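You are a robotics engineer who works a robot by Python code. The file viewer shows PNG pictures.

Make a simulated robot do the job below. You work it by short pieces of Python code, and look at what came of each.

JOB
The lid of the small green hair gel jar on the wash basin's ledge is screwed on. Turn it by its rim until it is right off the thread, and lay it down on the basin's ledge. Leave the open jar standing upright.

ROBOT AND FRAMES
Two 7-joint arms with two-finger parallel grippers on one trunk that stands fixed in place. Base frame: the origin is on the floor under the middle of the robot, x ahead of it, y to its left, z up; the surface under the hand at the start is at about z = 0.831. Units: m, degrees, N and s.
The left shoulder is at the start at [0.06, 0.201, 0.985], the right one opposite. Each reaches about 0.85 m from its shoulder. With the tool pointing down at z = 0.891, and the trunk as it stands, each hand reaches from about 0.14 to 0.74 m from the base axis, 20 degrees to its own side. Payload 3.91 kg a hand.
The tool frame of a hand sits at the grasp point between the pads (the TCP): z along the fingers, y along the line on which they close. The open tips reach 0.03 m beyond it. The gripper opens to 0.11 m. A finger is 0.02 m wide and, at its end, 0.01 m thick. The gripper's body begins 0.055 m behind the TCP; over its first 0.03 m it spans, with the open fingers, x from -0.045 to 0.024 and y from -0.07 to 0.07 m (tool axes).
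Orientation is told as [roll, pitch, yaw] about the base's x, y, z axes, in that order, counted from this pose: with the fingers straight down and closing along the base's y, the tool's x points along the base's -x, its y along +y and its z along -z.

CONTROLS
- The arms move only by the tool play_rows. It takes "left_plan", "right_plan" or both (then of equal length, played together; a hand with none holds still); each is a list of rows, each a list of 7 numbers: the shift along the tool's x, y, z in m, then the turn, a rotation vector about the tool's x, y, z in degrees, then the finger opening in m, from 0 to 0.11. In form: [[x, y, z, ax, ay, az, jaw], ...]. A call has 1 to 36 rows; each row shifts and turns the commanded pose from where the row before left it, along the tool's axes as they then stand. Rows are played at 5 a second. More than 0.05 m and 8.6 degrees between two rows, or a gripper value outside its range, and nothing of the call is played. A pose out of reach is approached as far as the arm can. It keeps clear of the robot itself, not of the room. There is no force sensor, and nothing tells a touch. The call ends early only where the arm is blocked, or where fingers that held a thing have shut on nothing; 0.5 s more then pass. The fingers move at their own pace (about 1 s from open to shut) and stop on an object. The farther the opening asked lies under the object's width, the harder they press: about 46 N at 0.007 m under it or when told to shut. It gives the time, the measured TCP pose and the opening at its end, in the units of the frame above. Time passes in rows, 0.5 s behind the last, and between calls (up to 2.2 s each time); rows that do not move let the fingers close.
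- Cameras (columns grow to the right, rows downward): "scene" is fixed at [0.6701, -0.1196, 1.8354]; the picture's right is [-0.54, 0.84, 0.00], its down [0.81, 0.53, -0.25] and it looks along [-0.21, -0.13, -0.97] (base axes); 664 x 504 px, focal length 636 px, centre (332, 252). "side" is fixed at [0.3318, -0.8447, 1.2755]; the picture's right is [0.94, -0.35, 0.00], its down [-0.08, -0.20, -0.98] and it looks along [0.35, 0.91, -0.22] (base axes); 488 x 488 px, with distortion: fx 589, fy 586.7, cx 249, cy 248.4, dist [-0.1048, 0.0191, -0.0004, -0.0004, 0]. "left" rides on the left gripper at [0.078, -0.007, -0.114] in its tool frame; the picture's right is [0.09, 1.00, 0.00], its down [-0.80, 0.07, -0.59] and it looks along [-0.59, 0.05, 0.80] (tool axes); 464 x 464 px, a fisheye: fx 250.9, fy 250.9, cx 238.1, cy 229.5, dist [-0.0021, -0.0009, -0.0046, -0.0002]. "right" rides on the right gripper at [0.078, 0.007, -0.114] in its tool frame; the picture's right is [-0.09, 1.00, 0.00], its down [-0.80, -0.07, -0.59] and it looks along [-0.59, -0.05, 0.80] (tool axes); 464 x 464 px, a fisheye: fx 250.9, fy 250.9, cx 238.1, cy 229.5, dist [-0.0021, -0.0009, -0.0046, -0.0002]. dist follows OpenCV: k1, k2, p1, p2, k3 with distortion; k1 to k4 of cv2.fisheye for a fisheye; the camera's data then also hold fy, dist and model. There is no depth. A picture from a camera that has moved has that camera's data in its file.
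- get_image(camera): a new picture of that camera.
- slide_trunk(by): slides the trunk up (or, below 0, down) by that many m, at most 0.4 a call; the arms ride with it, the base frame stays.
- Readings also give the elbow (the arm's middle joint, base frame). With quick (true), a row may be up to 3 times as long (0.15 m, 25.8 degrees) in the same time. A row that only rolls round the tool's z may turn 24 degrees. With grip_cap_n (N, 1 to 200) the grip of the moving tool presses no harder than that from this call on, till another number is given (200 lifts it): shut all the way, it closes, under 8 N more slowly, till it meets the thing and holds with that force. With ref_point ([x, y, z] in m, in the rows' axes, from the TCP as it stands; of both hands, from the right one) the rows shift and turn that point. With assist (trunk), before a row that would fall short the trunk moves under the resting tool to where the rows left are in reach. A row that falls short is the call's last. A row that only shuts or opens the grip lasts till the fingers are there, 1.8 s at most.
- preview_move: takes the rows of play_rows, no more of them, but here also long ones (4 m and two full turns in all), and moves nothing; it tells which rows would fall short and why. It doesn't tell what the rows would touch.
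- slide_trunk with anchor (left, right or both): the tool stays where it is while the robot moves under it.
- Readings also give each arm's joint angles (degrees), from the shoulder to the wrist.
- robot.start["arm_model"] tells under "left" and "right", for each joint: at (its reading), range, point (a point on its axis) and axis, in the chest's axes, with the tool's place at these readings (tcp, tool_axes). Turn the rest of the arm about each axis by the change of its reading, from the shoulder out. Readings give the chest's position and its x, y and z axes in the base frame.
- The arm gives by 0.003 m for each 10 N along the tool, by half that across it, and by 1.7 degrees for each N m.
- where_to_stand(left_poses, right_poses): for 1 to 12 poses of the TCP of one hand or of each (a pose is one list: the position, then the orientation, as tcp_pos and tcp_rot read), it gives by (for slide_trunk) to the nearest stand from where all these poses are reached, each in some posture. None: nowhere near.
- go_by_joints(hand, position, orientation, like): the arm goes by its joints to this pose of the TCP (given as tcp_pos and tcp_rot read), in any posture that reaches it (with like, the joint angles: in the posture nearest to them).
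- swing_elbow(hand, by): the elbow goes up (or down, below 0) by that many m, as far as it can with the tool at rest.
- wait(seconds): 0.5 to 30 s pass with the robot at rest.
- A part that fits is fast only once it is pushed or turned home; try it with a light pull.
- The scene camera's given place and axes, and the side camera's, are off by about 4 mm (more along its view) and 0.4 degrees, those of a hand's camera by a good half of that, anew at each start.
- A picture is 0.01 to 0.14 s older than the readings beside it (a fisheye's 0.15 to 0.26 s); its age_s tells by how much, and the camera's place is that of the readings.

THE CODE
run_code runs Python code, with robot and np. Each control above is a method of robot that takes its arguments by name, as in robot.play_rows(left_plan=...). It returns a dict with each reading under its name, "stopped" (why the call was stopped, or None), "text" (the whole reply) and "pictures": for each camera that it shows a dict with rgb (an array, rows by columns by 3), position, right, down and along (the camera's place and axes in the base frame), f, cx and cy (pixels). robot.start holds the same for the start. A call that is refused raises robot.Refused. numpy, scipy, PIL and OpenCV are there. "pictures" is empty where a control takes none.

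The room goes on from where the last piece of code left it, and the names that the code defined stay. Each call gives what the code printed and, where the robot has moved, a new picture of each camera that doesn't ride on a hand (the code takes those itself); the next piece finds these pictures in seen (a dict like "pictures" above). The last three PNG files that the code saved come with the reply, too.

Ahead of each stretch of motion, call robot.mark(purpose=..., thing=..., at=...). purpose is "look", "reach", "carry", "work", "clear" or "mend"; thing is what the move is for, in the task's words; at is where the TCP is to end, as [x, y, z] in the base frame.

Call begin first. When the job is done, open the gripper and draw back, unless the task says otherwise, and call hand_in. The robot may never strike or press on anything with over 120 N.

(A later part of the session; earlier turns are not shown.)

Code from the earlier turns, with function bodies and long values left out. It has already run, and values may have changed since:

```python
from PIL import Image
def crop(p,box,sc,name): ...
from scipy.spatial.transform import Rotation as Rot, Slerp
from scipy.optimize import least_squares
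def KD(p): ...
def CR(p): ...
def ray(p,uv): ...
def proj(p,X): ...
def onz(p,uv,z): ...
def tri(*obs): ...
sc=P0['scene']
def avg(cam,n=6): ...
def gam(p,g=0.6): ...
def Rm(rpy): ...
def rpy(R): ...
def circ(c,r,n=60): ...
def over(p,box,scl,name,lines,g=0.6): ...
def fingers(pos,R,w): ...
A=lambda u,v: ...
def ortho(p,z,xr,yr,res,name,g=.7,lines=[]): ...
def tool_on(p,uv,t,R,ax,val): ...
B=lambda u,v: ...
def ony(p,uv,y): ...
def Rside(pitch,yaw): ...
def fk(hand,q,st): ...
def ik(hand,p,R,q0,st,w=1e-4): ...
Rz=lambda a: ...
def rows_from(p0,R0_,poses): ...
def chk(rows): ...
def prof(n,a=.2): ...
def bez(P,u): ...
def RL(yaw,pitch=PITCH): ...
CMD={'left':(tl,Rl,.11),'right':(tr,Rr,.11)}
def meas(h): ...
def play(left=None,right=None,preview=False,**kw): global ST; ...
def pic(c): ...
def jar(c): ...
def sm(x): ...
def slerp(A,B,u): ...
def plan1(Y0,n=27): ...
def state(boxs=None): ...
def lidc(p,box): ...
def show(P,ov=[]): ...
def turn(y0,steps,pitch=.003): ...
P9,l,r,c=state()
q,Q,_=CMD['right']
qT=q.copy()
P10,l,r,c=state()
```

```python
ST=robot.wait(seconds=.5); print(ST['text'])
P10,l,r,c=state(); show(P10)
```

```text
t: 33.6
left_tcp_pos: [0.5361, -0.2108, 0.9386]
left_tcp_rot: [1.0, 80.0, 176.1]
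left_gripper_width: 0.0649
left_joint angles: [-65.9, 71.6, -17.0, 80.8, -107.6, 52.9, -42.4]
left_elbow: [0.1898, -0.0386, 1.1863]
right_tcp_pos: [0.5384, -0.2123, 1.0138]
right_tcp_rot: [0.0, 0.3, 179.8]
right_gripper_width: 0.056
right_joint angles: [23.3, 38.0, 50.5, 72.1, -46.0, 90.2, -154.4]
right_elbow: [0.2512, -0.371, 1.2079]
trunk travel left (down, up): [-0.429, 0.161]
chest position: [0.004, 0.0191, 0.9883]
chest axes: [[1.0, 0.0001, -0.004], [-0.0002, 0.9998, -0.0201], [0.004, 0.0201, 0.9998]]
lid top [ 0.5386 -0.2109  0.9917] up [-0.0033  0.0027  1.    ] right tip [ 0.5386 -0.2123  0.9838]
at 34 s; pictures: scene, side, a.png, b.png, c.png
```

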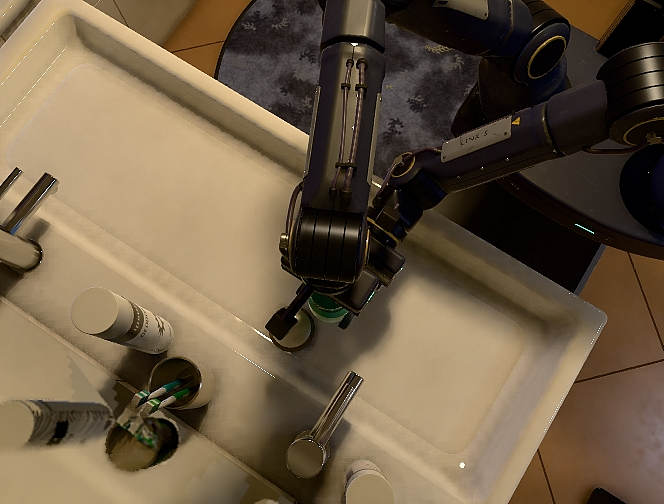

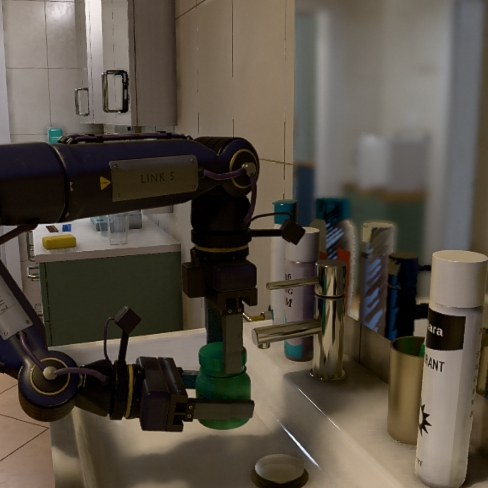

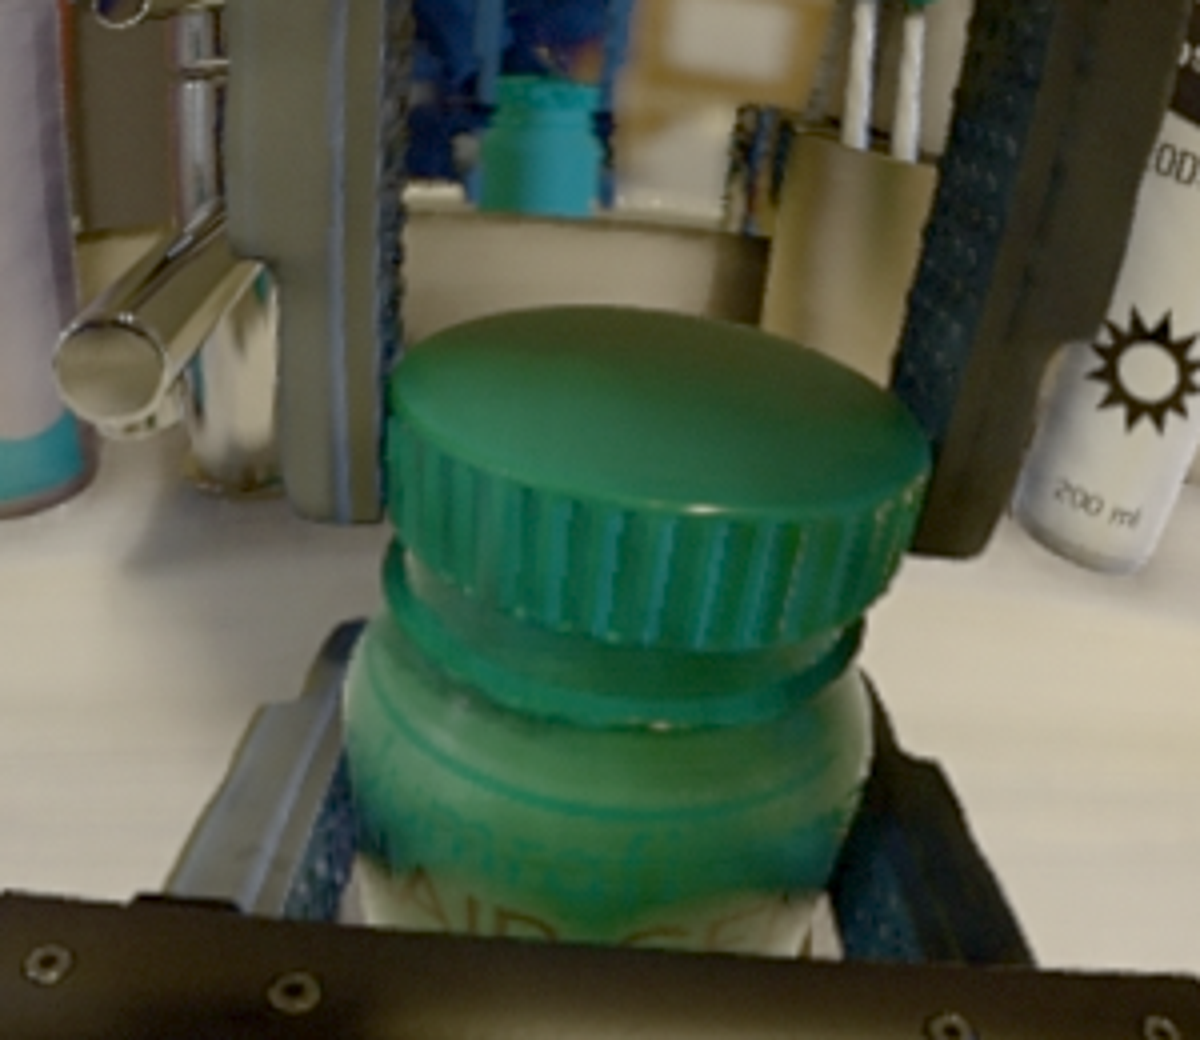

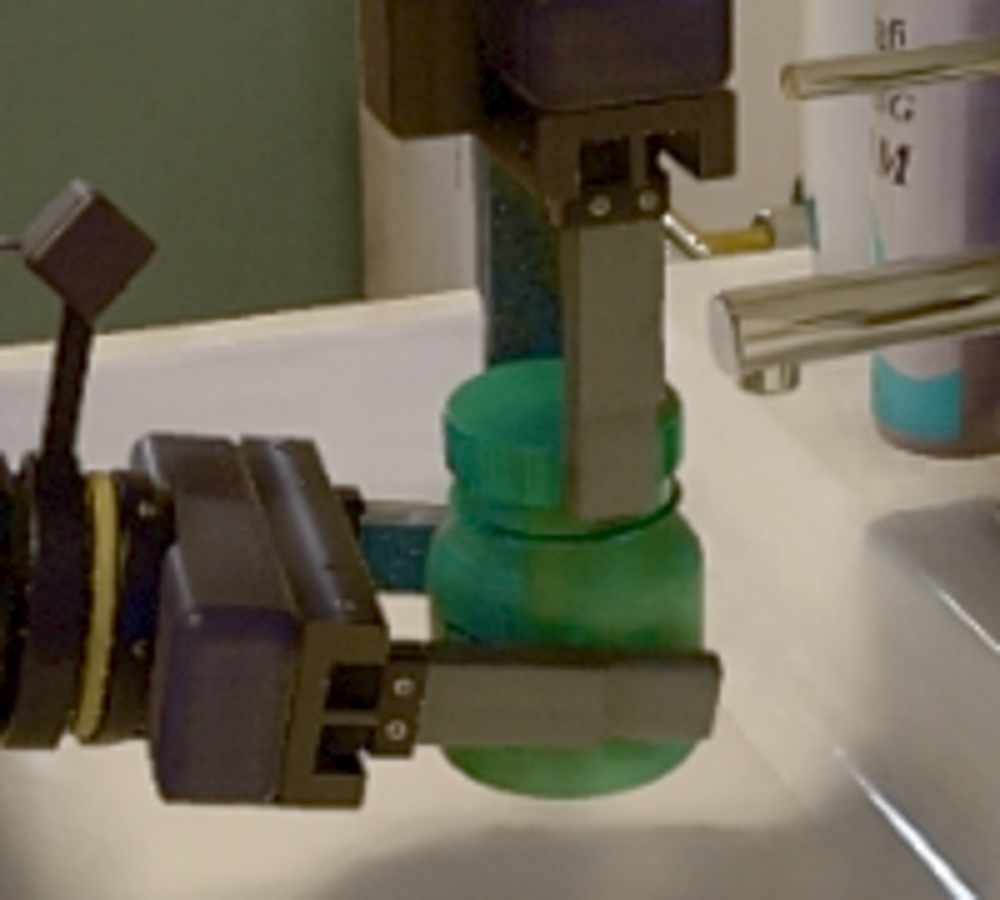

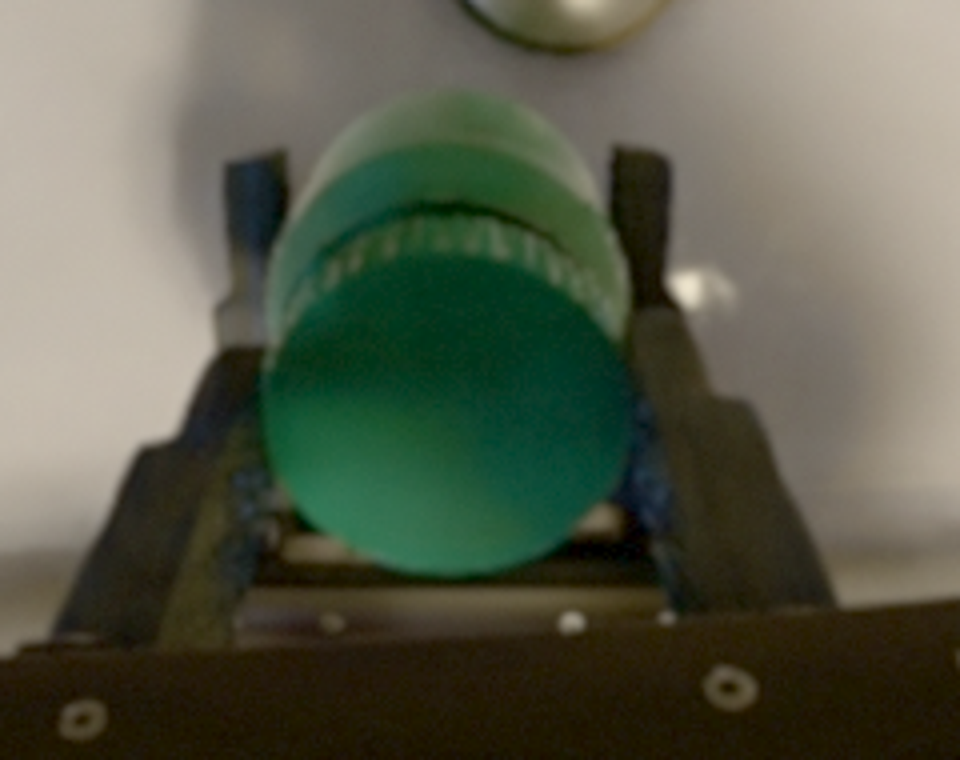

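```python
TILT=30
def tpose(bot,yaw,tilt=TILT):
    R=Rm([0,-tilt,yaw]); f=Rz(yaw)[:,0]
    tip=np.array(bot)+.005*f+[0,0,.0065]
    return tip-.03*R[:,2],R
bot0=np.array([.540,-.2092,.9798]); YG=120
q,Q,_=CMD['right']
pg2,Rg2=tpose(bot0,YG); tip0=qT+[0,0,-.03]; tip1=pg2+.03*Rg2[:,2]
re=[(q+[0,0,-.002],Q,0.),(qT,Q,0.),(qT,Q,.072)]
for u in prof(11,.25):
    R=Rm([0,-TILT*u,180+(YG-180)*u]); re.append((tip0+(tip1-tip0)*u-.03*R[:,2],R,.072))
ext=[(*tpose(bot0+[0,0,.03],YG),.056),(*tpose([.55,-.35,1.0],60),.056),(*tpose([.6,-.5,.96],0),.056),(*tpose([.712,-.515,.896],-15),.056)]
play(right=re+ext,preview=True)
for b,t in(([.70,-.49,.896],0),([.705,-.505,.896],20),([.705,-.505,.896],25)):
    print(t); play(right=re+ext[:3]+[(*tpose(b,-20,t),.056)],preview=True)
```

```text
right (18, np.float64(0.1536), np.float64(60.0))
PREVIEW every row is in reach
0
right (18, np.float64(0.1536), np.float64(60.0))
PREVIEW right hand would fall short: row 18 (row 18: joint 4 at its end (1 is at the shoulder); short by 0.052 m and 14.0 degrees; no clear posture reaches the last pose from here; with assist the robot looks for a place from which the rows are in reach)
20
right (18, np.float64(0.1536), np.float64(60.0))
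PREVIEW every row is in reach
25
right (18, np.float64(0.1536), np.float64(60.0))
PREVIEW every row is in reach
at 34 s; pictures: scene, side
```

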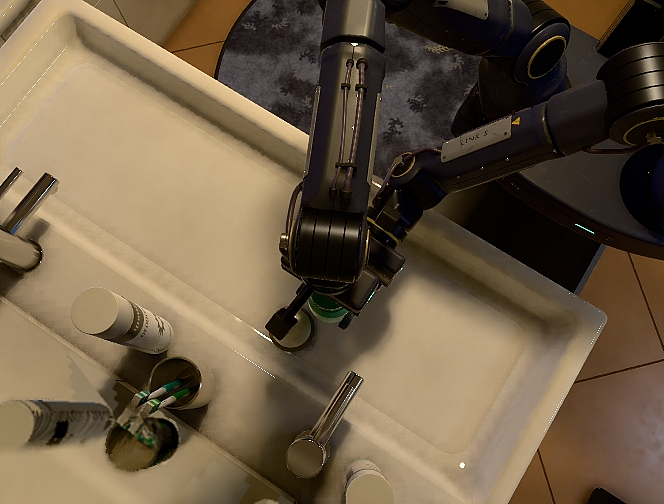

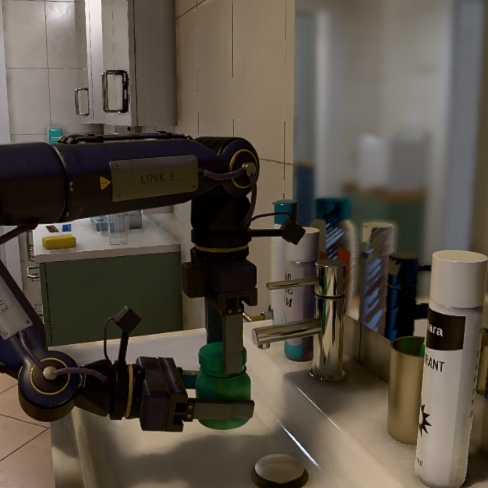

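```python
robot.mark(purpose='reach',thing='lid of the hair gel jar',at=list(map(float,pg2)))
play(right=re)
```

```text
right (14, np.float64(0.002), np.float64(8.11))
t: 37.0
left_tcp_pos: [0.5362, -0.2109, 0.9385]
left_tcp_rot: [1.0, 79.9, 176.1]
left_gripper_width: 0.0649
left_joint angles: [-65.9, 71.6, -17.0, 80.8, -107.6, 52.9, -42.3]
left_elbow: [0.1898, -0.0386, 1.1863]
right_tcp_pos: [0.5454, -0.2203, 1.012]
right_tcp_rot: [0.2, -29.7, 120.0]
right_gripper_width: 0.072
right_joint angles: [25.2, 46.7, 44.7, 53.5, -21.3, 102.4, -107.4]
right_elbow: [0.2806, -0.3789, 1.167]
right joints allow a turn about the tool's z of: [300.0, -80.0]
trunk travel left (down, up): [-0.429, 0.161]
chest position: [0.0042, 0.0189, 0.9884]
chest axes: [[1.0, 0.0002, -0.0042], [-0.0002, 0.9998, -0.0199], [0.0042, 0.0199, 0.9998]]
right err [ 0.0004 -0.0024 -0.0003] [-0.3465  0.0002  0.0995]
at 37 s; pictures: scene, side
```

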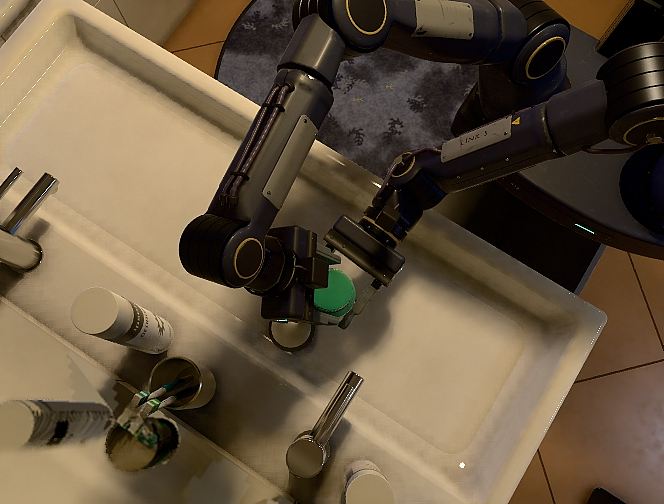

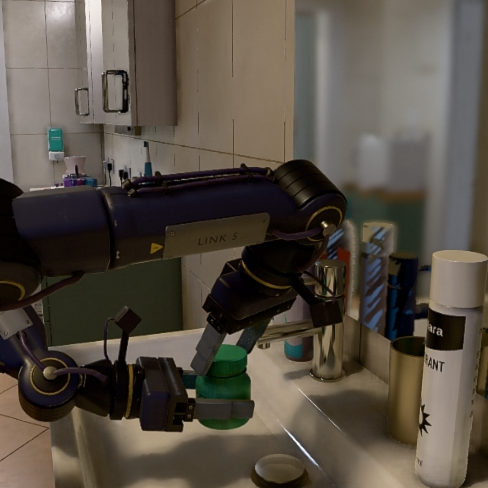

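```python
P11,l,r,c=state(); show(P11,fingers(*r)+jar(c+[0,0,.0026])[:2])
```

```text
lid top [ 0.5388 -0.211   0.9916] up [-0.0016  0.0026  1.    ] right tip [ 0.5379 -0.2075  0.9859]
at 37 s; pictures: a.png, b.png, c.png
```

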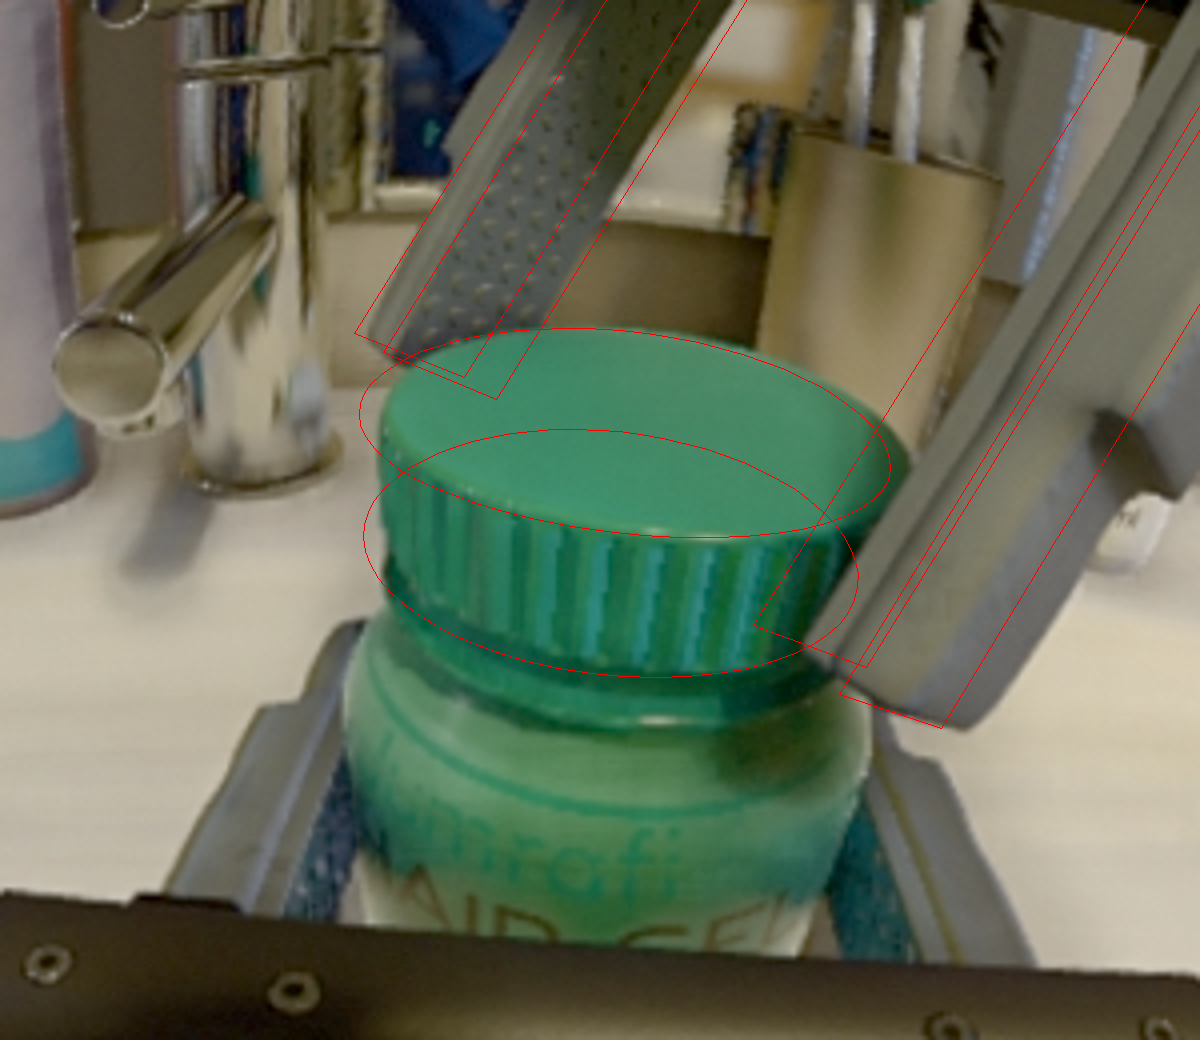

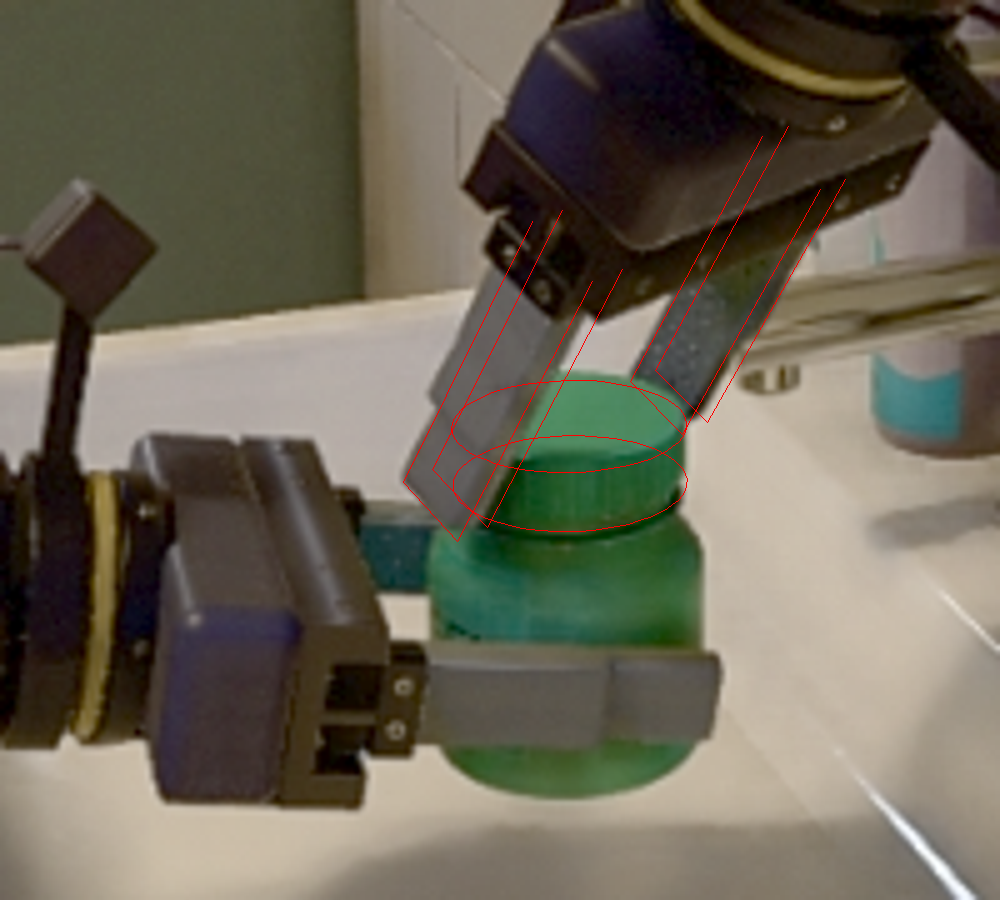

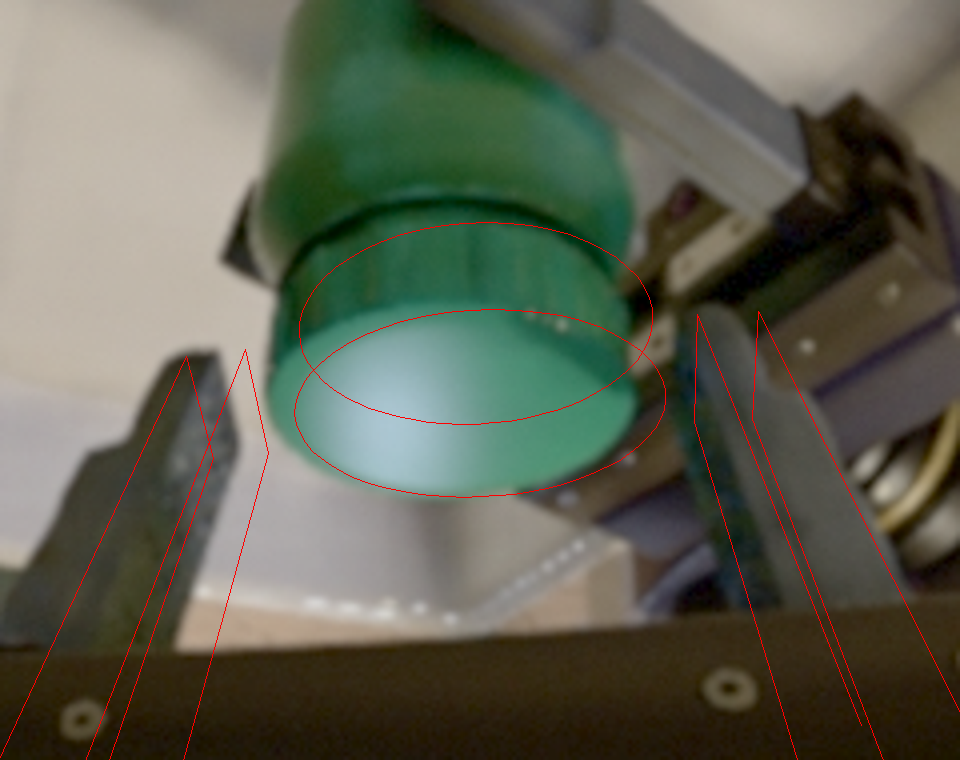

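```python
robot.mark(purpose='carry',thing='lid of the hair gel jar',at=list(map(float,pg2+[0,0,.025])))
play(right=[(pg2,Rg2,0.),(pg2,Rg2,0.)]+[(pg2+np.array([0,0,.025])*u,Rg2,0.) for u in prof(7,.45)])
```

```text
right (9, np.float64(0.0065), np.float64(0.0))
t: 39.5
left_tcp_pos: [0.5362, -0.2109, 0.9386]
left_tcp_rot: [1.1, 80.0, 176.2]
left_gripper_width: 0.0649
left_joint angles: [-65.9, 71.6, -17.0, 80.8, -107.6, 52.9, -42.3]
left_elbow: [0.1898, -0.0386, 1.1863]
right_tcp_pos: [0.5444, -0.2204, 1.0362]
right_tcp_rot: [-0.3, -29.6, 119.9]
right_gripper_width: 0.0566
right_joint angles: [23.7, 45.6, 44.8, 50.5, -20.6, 105.5, -106.7]
right_elbow: [0.2816, -0.3749, 1.1739]
right joints allow a turn about the tool's z of: [300.0, -80.0]
trunk travel left (down, up): [-0.429, 0.161]
chest position: [0.0041, 0.019, 0.9884]
chest axes: [[1.0, 0.0001, -0.0042], [-0.0002, 0.9998, -0.02], [0.0042, 0.02, 0.9998]]
right err [-0.0006 -0.0025 -0.0011] [-0.2166 -0.4253 -0.2491]
at 40 s; pictures: scene, side
```

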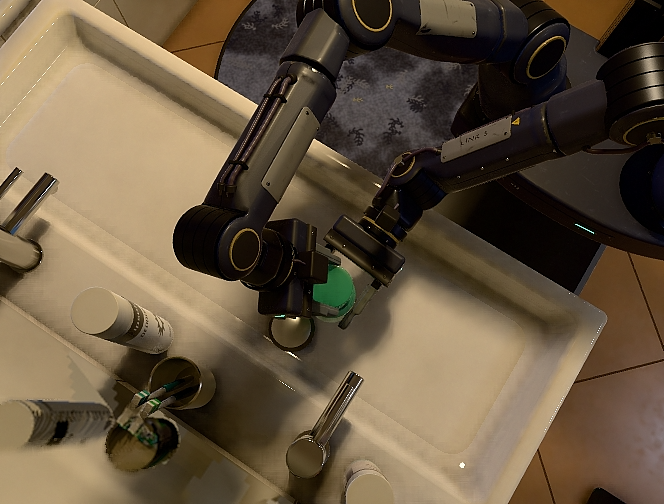

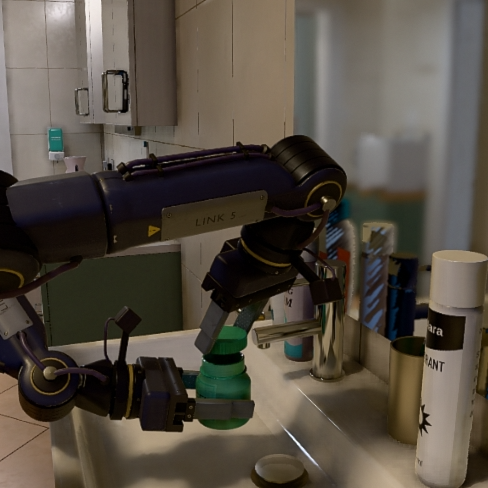

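```python
P12,l,r,c=state(); show(P12)
```

```text
lid top [ 0.5387 -0.2109  0.9917] up [-0.0033  0.003   1.    ] right tip [ 0.5371 -0.2075  1.0101]
at 40 s; pictures: a.png, b.png, c.png
```

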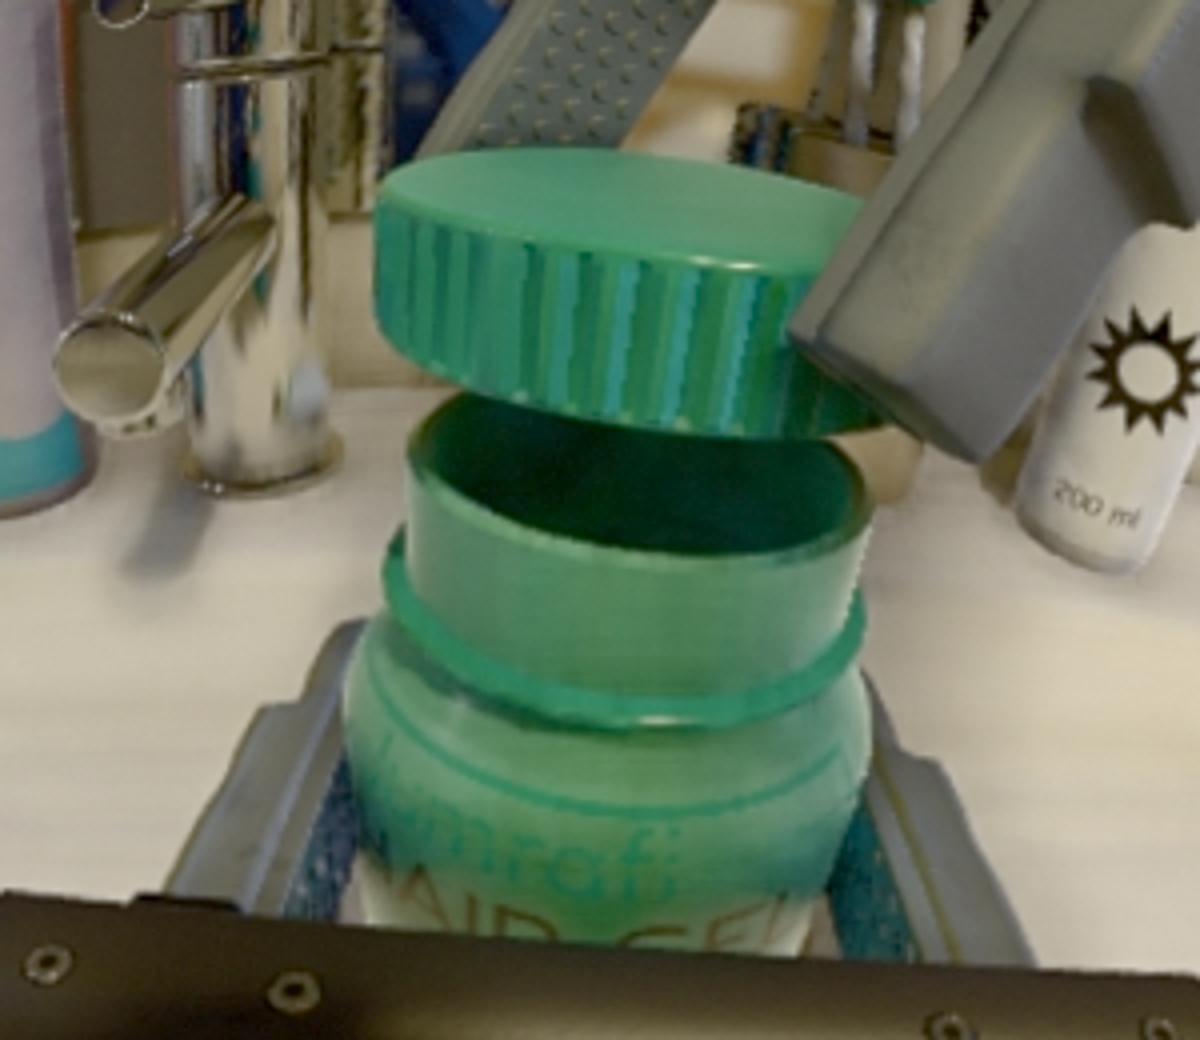

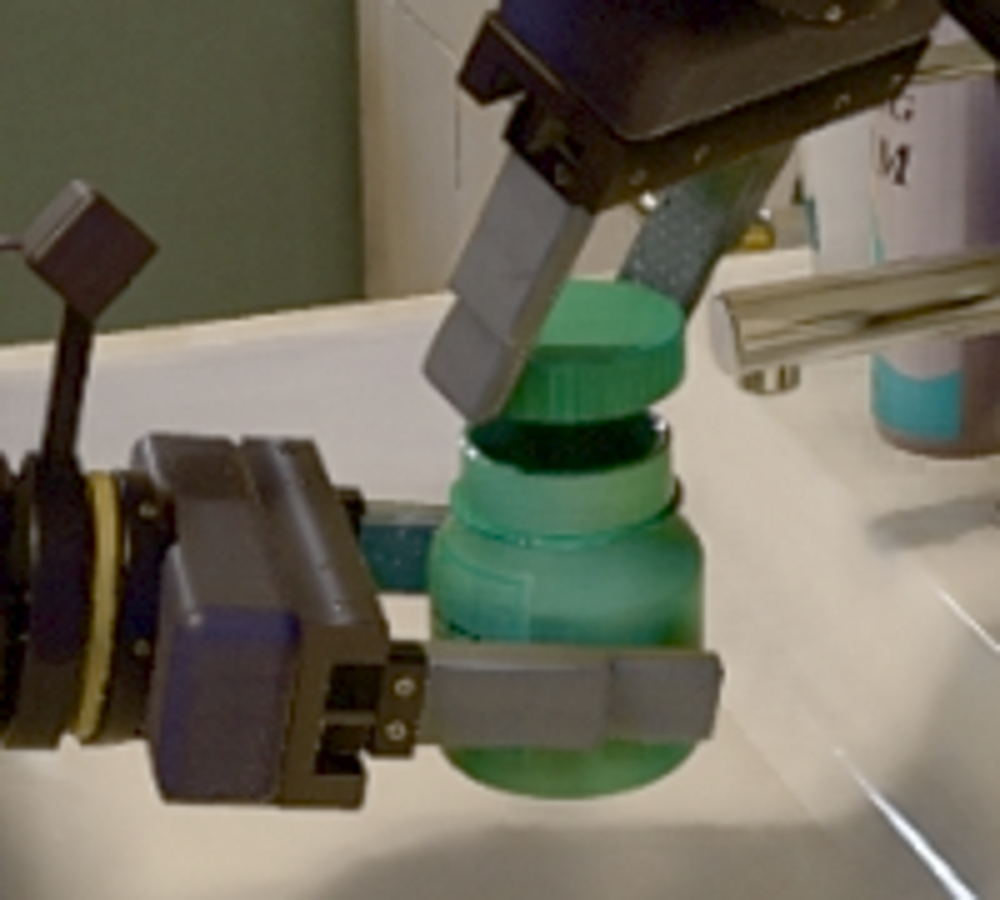

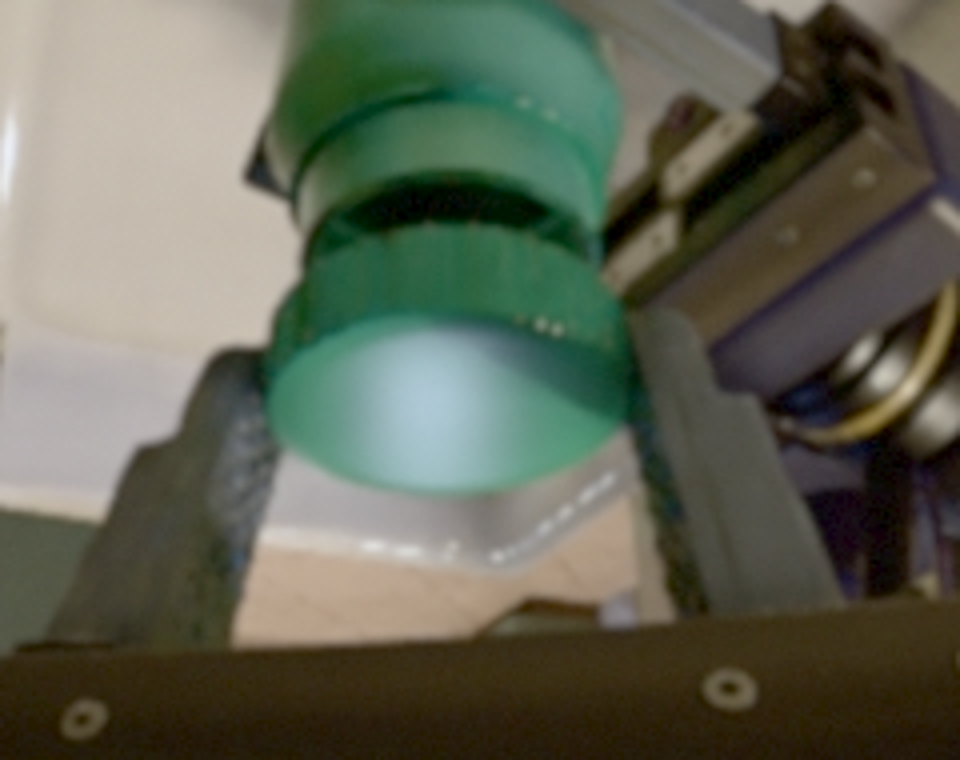

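```python
def fitlid(p,box0,scl,top,bot,c0,fixR=None,H=.0145,r=.029):
    top=np.array(top)/scl+box0-.5; bot=np.array(bot)/scl+box0-.5
    def f(x):
        R=Rot.from_rotvec([x[3],x[4],0]).as_matrix(); o=[]
        for pts,h in((top,0),(bot,-H)):
            uv=proj(p,x[:3]+circ([0,0,h],r,2000)@R.T)
            o+=[np.linalg.norm(uv-q,axis=1).min() for q in pts]
        return o
    s_=least_squares(f,[*c0,0,0],diff_step=None,x_scale=[.001]*3+[.02]*2); return s_.x[:3],np.degrees(s_.x[3:]),np.round(s_.fun,1)
cam=P12['left']
print(fitlid(cam,(90,20),4,[(590,327),(450,347),(381,415),(500,503),(670,532),(800,535),(850,390)],[(385,550),(450,618),(560,657),(700,672),(790,664)],[.5387,-.212,.994]))
print(fitlid(cam,(90,20),4,[(545,148),(420,162),(377,198),(530,240),(730,264),(800,183),(660,155)],[(376,315),(420,367),(560,412),(680,433),(780,439),(870,428)],[.5387,-.212,1.018]))
def handpts():
    P=[]
    for x in(-.025,.025):
        for y in np.linspace(-.055,.055,7):
            for z in(-.055,-.08,-.102): P.append([x,y,z])
    for x in(-.045,):
        for y in(-.017,.017):
            for z in(-.06,-.095): P.append([x,y,z])
    for x in(.065,.11):
        for y in(-.015,.025):
            for z in(-.1,-.145): P.append([x,y,z])
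    for y in(-.05,.05):
        for z in(-.05,0,.03): P+= [[.01,y,z],[-.01,y,z]]
    for z in np.arange(-.25,-.1,.03): P+=list(circ([0,0,z],.05,12))
    return np.array(P)
HP=handpts()
OB={'deo':([.723,-.40,.89],[.723,-.40,1.144],.027),'cup':([.751,-.311,.89],[.751,-.311,1.09],.037),'tap2':([.732,-.64,.89],[.732,-.64,1.07],.025),'sp2':([.732,-.64,.975],[.613,-.64,.975],.014),'lev2':([.732,-.64,1.047],[.633,-.64,1.047],.008),
'tap':([.732,-.122,.89],[.732,-.122,1.07],.025),'sp':([.732,-.122,.975],[.613,-.122,.975],.014),'lev':([.732,-.122,1.047],[.633,-.122,1.047],.008)}
def clear(poses):
    X=np.concatenate([p+HP@R.T for p,R,_ in poses]); o={}
    for k,(a,b,r_) in OB.items():
        a=np.array(a);b=np.array(b);t=np.clip((X-a)@(b-a)/((b-a)@(b-a)),0,1); o[k]=round(float(np.linalg.norm(X-a-t[:,None]*(b-a),axis=1).min()-r_),3)
    o['xmax']=X[:,0].max().round(3); return o
print('tap2 base',onz(sc,(26,254),.897),'spout2 end',onz(sc,(52,177),.975))
b0=bot0+[0,0,.025]; DEST=np.array([.718,-.52,.896]); YD=-14; b1=DEST+[0,0,.015]
def carry(t1): return [(*tpose(bez([b0,b0+[0,-.12,.01],[.53,-.50,.99],[.66,-.515,.96],b1],u),YG+(YD-YG)*u**.9,30+(t1-30)*u),0.) for u in prof(25,.25)]
print(clear(carry(33))); play(right=carry(33),preview=True)
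```

```text
(array([ 0.5385, -0.2135,  0.9948]), array([-0.3873,  0.4519]), array([0.2, 0.1, 0.4, 0.5, 0.5, 0.2, 0.1, 0.3, 0.4, 0.4, 0.4, 0.3]))
(array([ 0.541 , -0.2128,  1.0181]), array([ 0.0467, -0.8504]), array([0.3, 0.1, 0.7, 0.3, 0.5, 0.3, 0.2, 0.1, 0.8, 0.5, 0.3, 0.6, 0. ]))
tap2 base [ 0.7257 -0.6383  0.897 ] spout2 end [ 0.6123 -0.6374  0.975 ]
{'deo': 0.036, 'cup': 0.086, 'tap2': 0.044, 'sp2': 0.058, 'lev2': 0.061, 'tap': 0.134, 'sp': 0.062, 'lev': 0.074, 'xmax': np.float64(0.743)}
right (25, np.float64(0.0277), np.float64(7.64))
PREVIEW every row is in reach
at 40 s; pictures: scene, side
```

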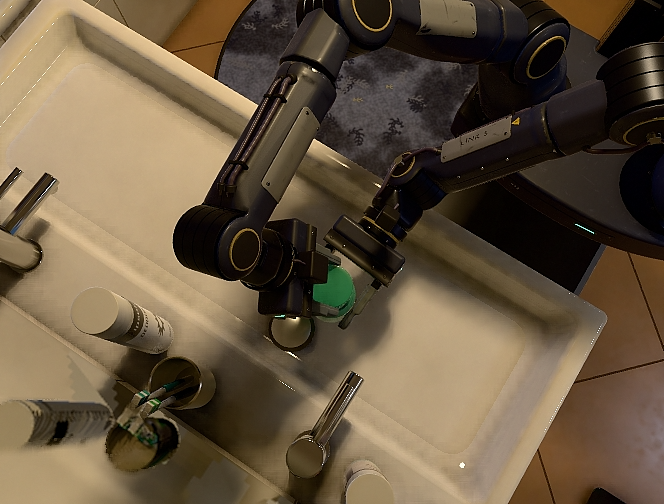

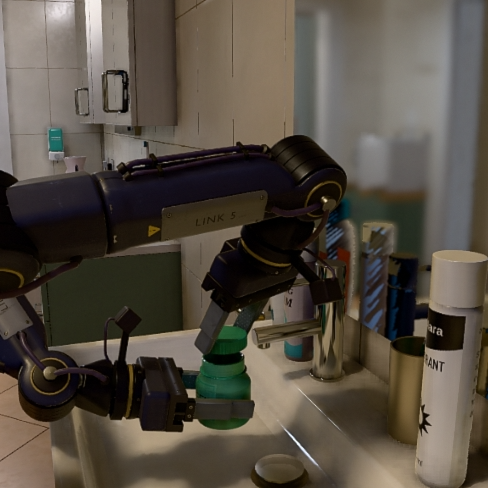

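```python
T1=31.5
robot.mark(purpose='carry',thing='lid of the hair gel jar',at=list(map(float,tpose(DEST,YD,T1)[0])))
play(right=carry(T1))
```

```text
right (25, np.float64(0.0277), np.float64(7.63))
t: 45.4
left_tcp_pos: [0.5362, -0.2109, 0.9386]
left_tcp_rot: [1.0, 80.0, 176.2]
left_gripper_width: 0.0649
left_joint angles: [-65.9, 71.6, -17.0, 80.9, -107.7, 52.9, -42.2]
left_elbow: [0.1898, -0.0386, 1.1863]
right_tcp_pos: [0.707, -0.5199, 0.9431]
right_tcp_rot: [-0.1, -31.5, -13.9]
right_gripper_width: 0.0566
right_joint angles: [27.9, 57.5, 11.8, 25.5, -21.4, 58.5, -11.6]
right_elbow: [0.3117, -0.3878, 1.1095]
right joints allow a turn about the tool's z of: [190.0, -170.0]
trunk travel left (down, up): [-0.429, 0.161]
chest position: [0.0043, 0.0187, 0.9885]
chest axes: [[1.0, 0.0001, -0.0043], [-0.0002, 0.9998, -0.0197], [0.0043, 0.0197, 0.9998]]
right err [-0.0006 -0.0025  0.    ] [-0.0827  0.0206  0.0478]
at 45 s; pictures: scene, side
```

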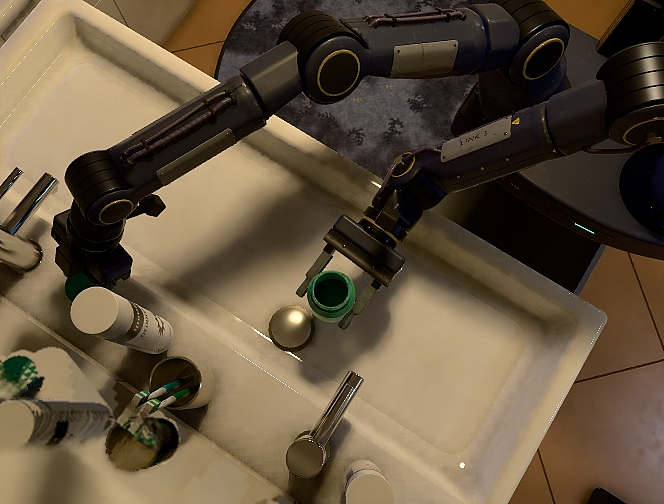

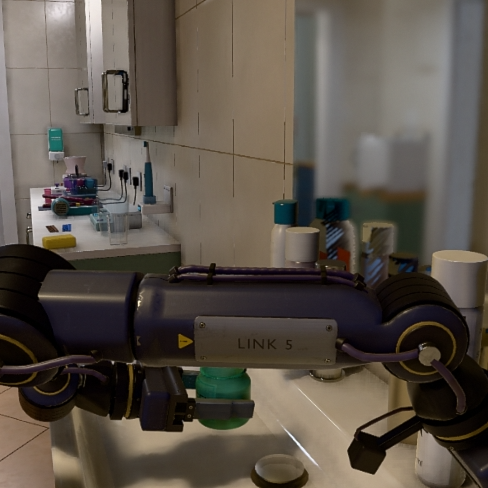

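```python
P13,l,r,c=state()
over(P13['right'],(0,0,464,320),2.6,'a.png',[circ([.723,-.40,.896],.025),circ([.73,-.639,.896],.027)],.7)
over(P13['left'],(0,0,464,320),2.6,'b.png',[circ([.723,-.40,.896],.025),circ([.732,-.122,.896],.027)],.7)
over(P13['scene'],(0,150,240,380),5,'c.png',[circ([.719,-.399,.896],.025),circ([.726,-.638,.896],.027)],.7)
```

```text
lid top [ 0.5387 -0.2109  0.9917] up [-0.0033  0.0027  1.    ] right tip [ 0.7222 -0.5237  0.9175]
at 45 s; pictures: a.png, b.png, c.png
```

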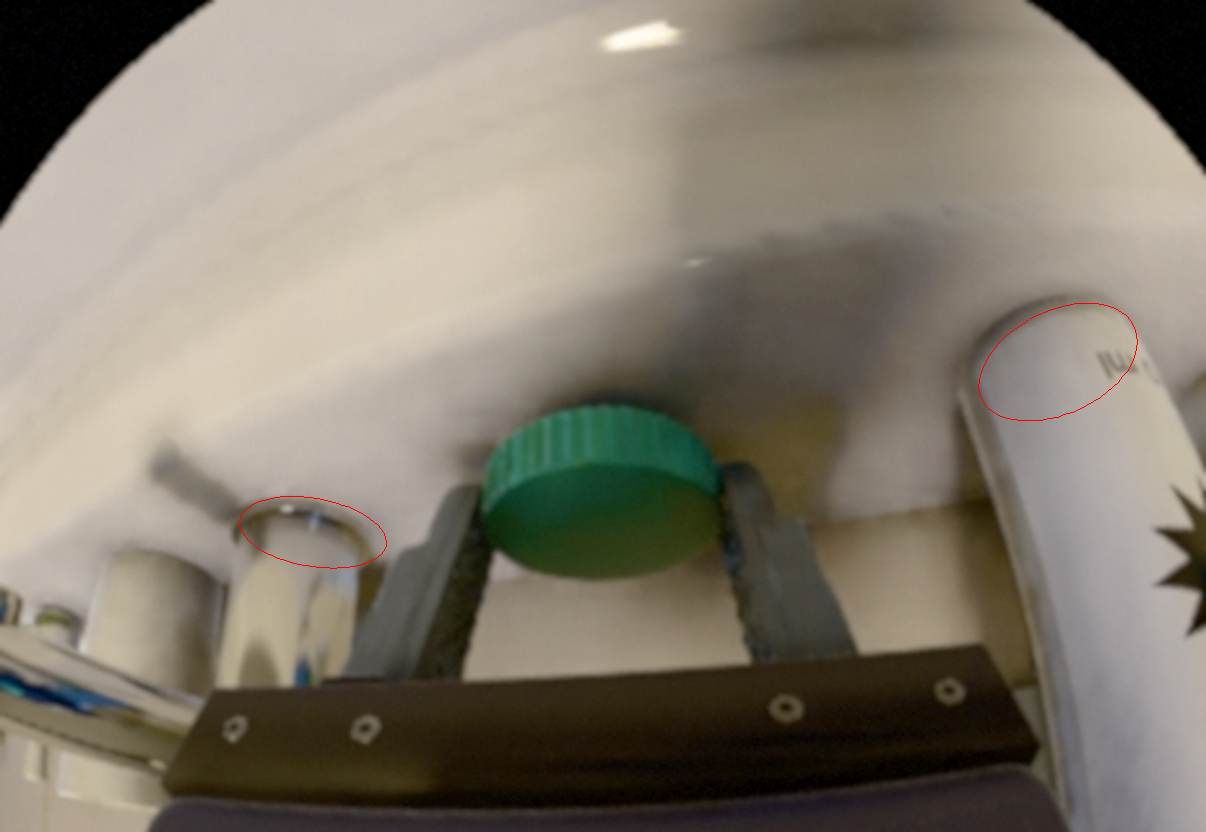

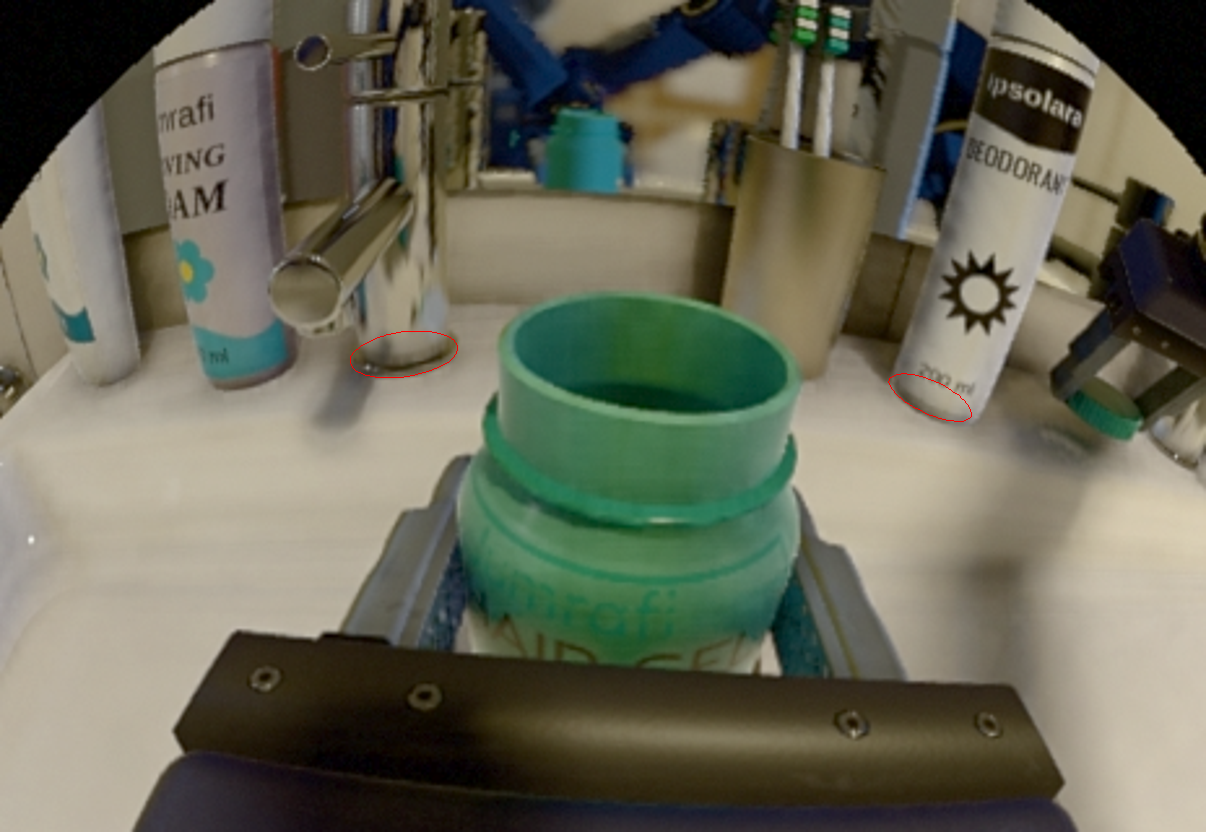

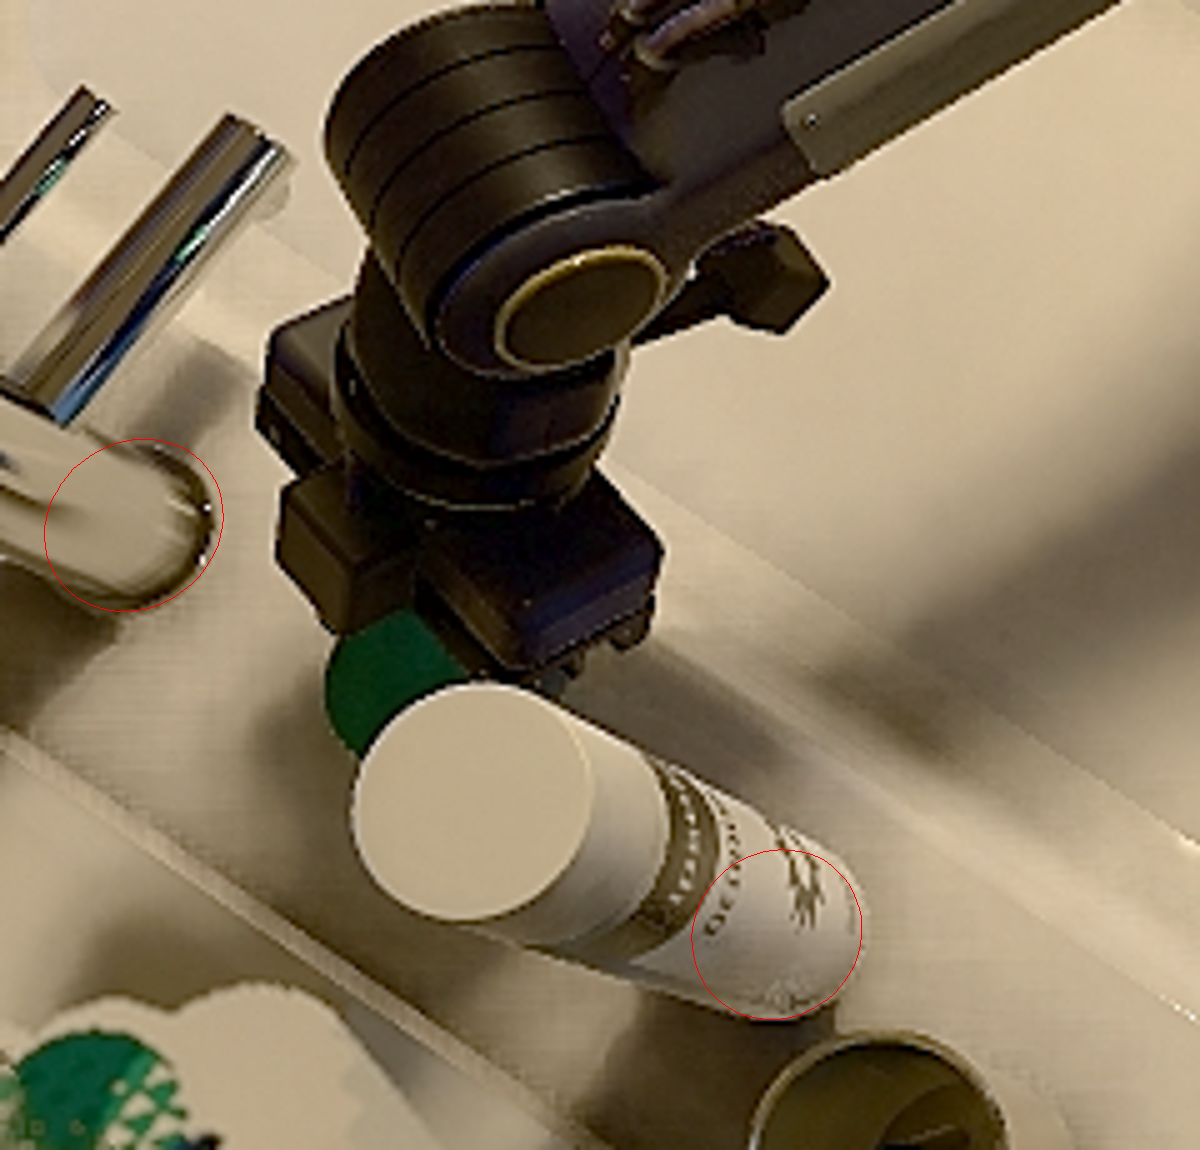

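```python
q,Q,_=CMD['right']
play(right=[(q+[0,0,-d],Q,0.) for d in(.002,.006,.010,.013,.0148,.0158,.0158,.0158)])
P14,l,r,c=state()
over(P14['right'],(120,100,360,290),4,'a.png',[],.7)
a=Image.fromarray(gam(P13['left'],.7)).crop((384,120,464,200)).resize((640,640),Image.BICUBIC); b=Image.fromarray(gam(P14['left'],.7)).crop((384,120,464,200)).resize((640,640),Image.BICUBIC)
Image.fromarray(np.hstack([a,b])).save('b.png')
```

```text
right (8, np.float64(0.004), np.float64(0.0))
t: 47.1
left_tcp_pos: [0.5362, -0.2109, 0.9386]
left_tcp_rot: [1.1, 80.0, 176.2]
left_gripper_width: 0.0649
left_joint angles: [-65.9, 71.6, -17.0, 80.9, -107.7, 52.9, -42.2]
left_elbow: [0.1898, -0.0386, 1.1863]
right_tcp_pos: [0.7067, -0.5207, 0.928]
right_tcp_rot: [-0.1, -31.5, -13.9]
right_gripper_width: 0.0566
right_joint angles: [28.4, 58.2, 11.7, 26.9, -21.3, 56.5, -11.6]
right_elbow: [0.312, -0.389, 1.1063]
right joints allow a turn about the tool's z of: [190.0, -170.0]
trunk travel left (down, up): [-0.429, 0.161]
chest position: [0.0053, 0.0197, 0.9882]
chest axes: [[1.0, 0.0001, -0.0044], [-0.0002, 0.9998, -0.0196], [0.0043, 0.0196, 0.9998]]
right err [-0.0009 -0.0033  0.0007] [-0.0827  0.0206  0.0478]
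lid top [ 0.5387 -0.2109  0.9917] up [-0.0033  0.003   1.    ] right tip [ 0.7219 -0.5245  0.9024]
at 47 s; pictures: scene, side, a.png, b.png
```

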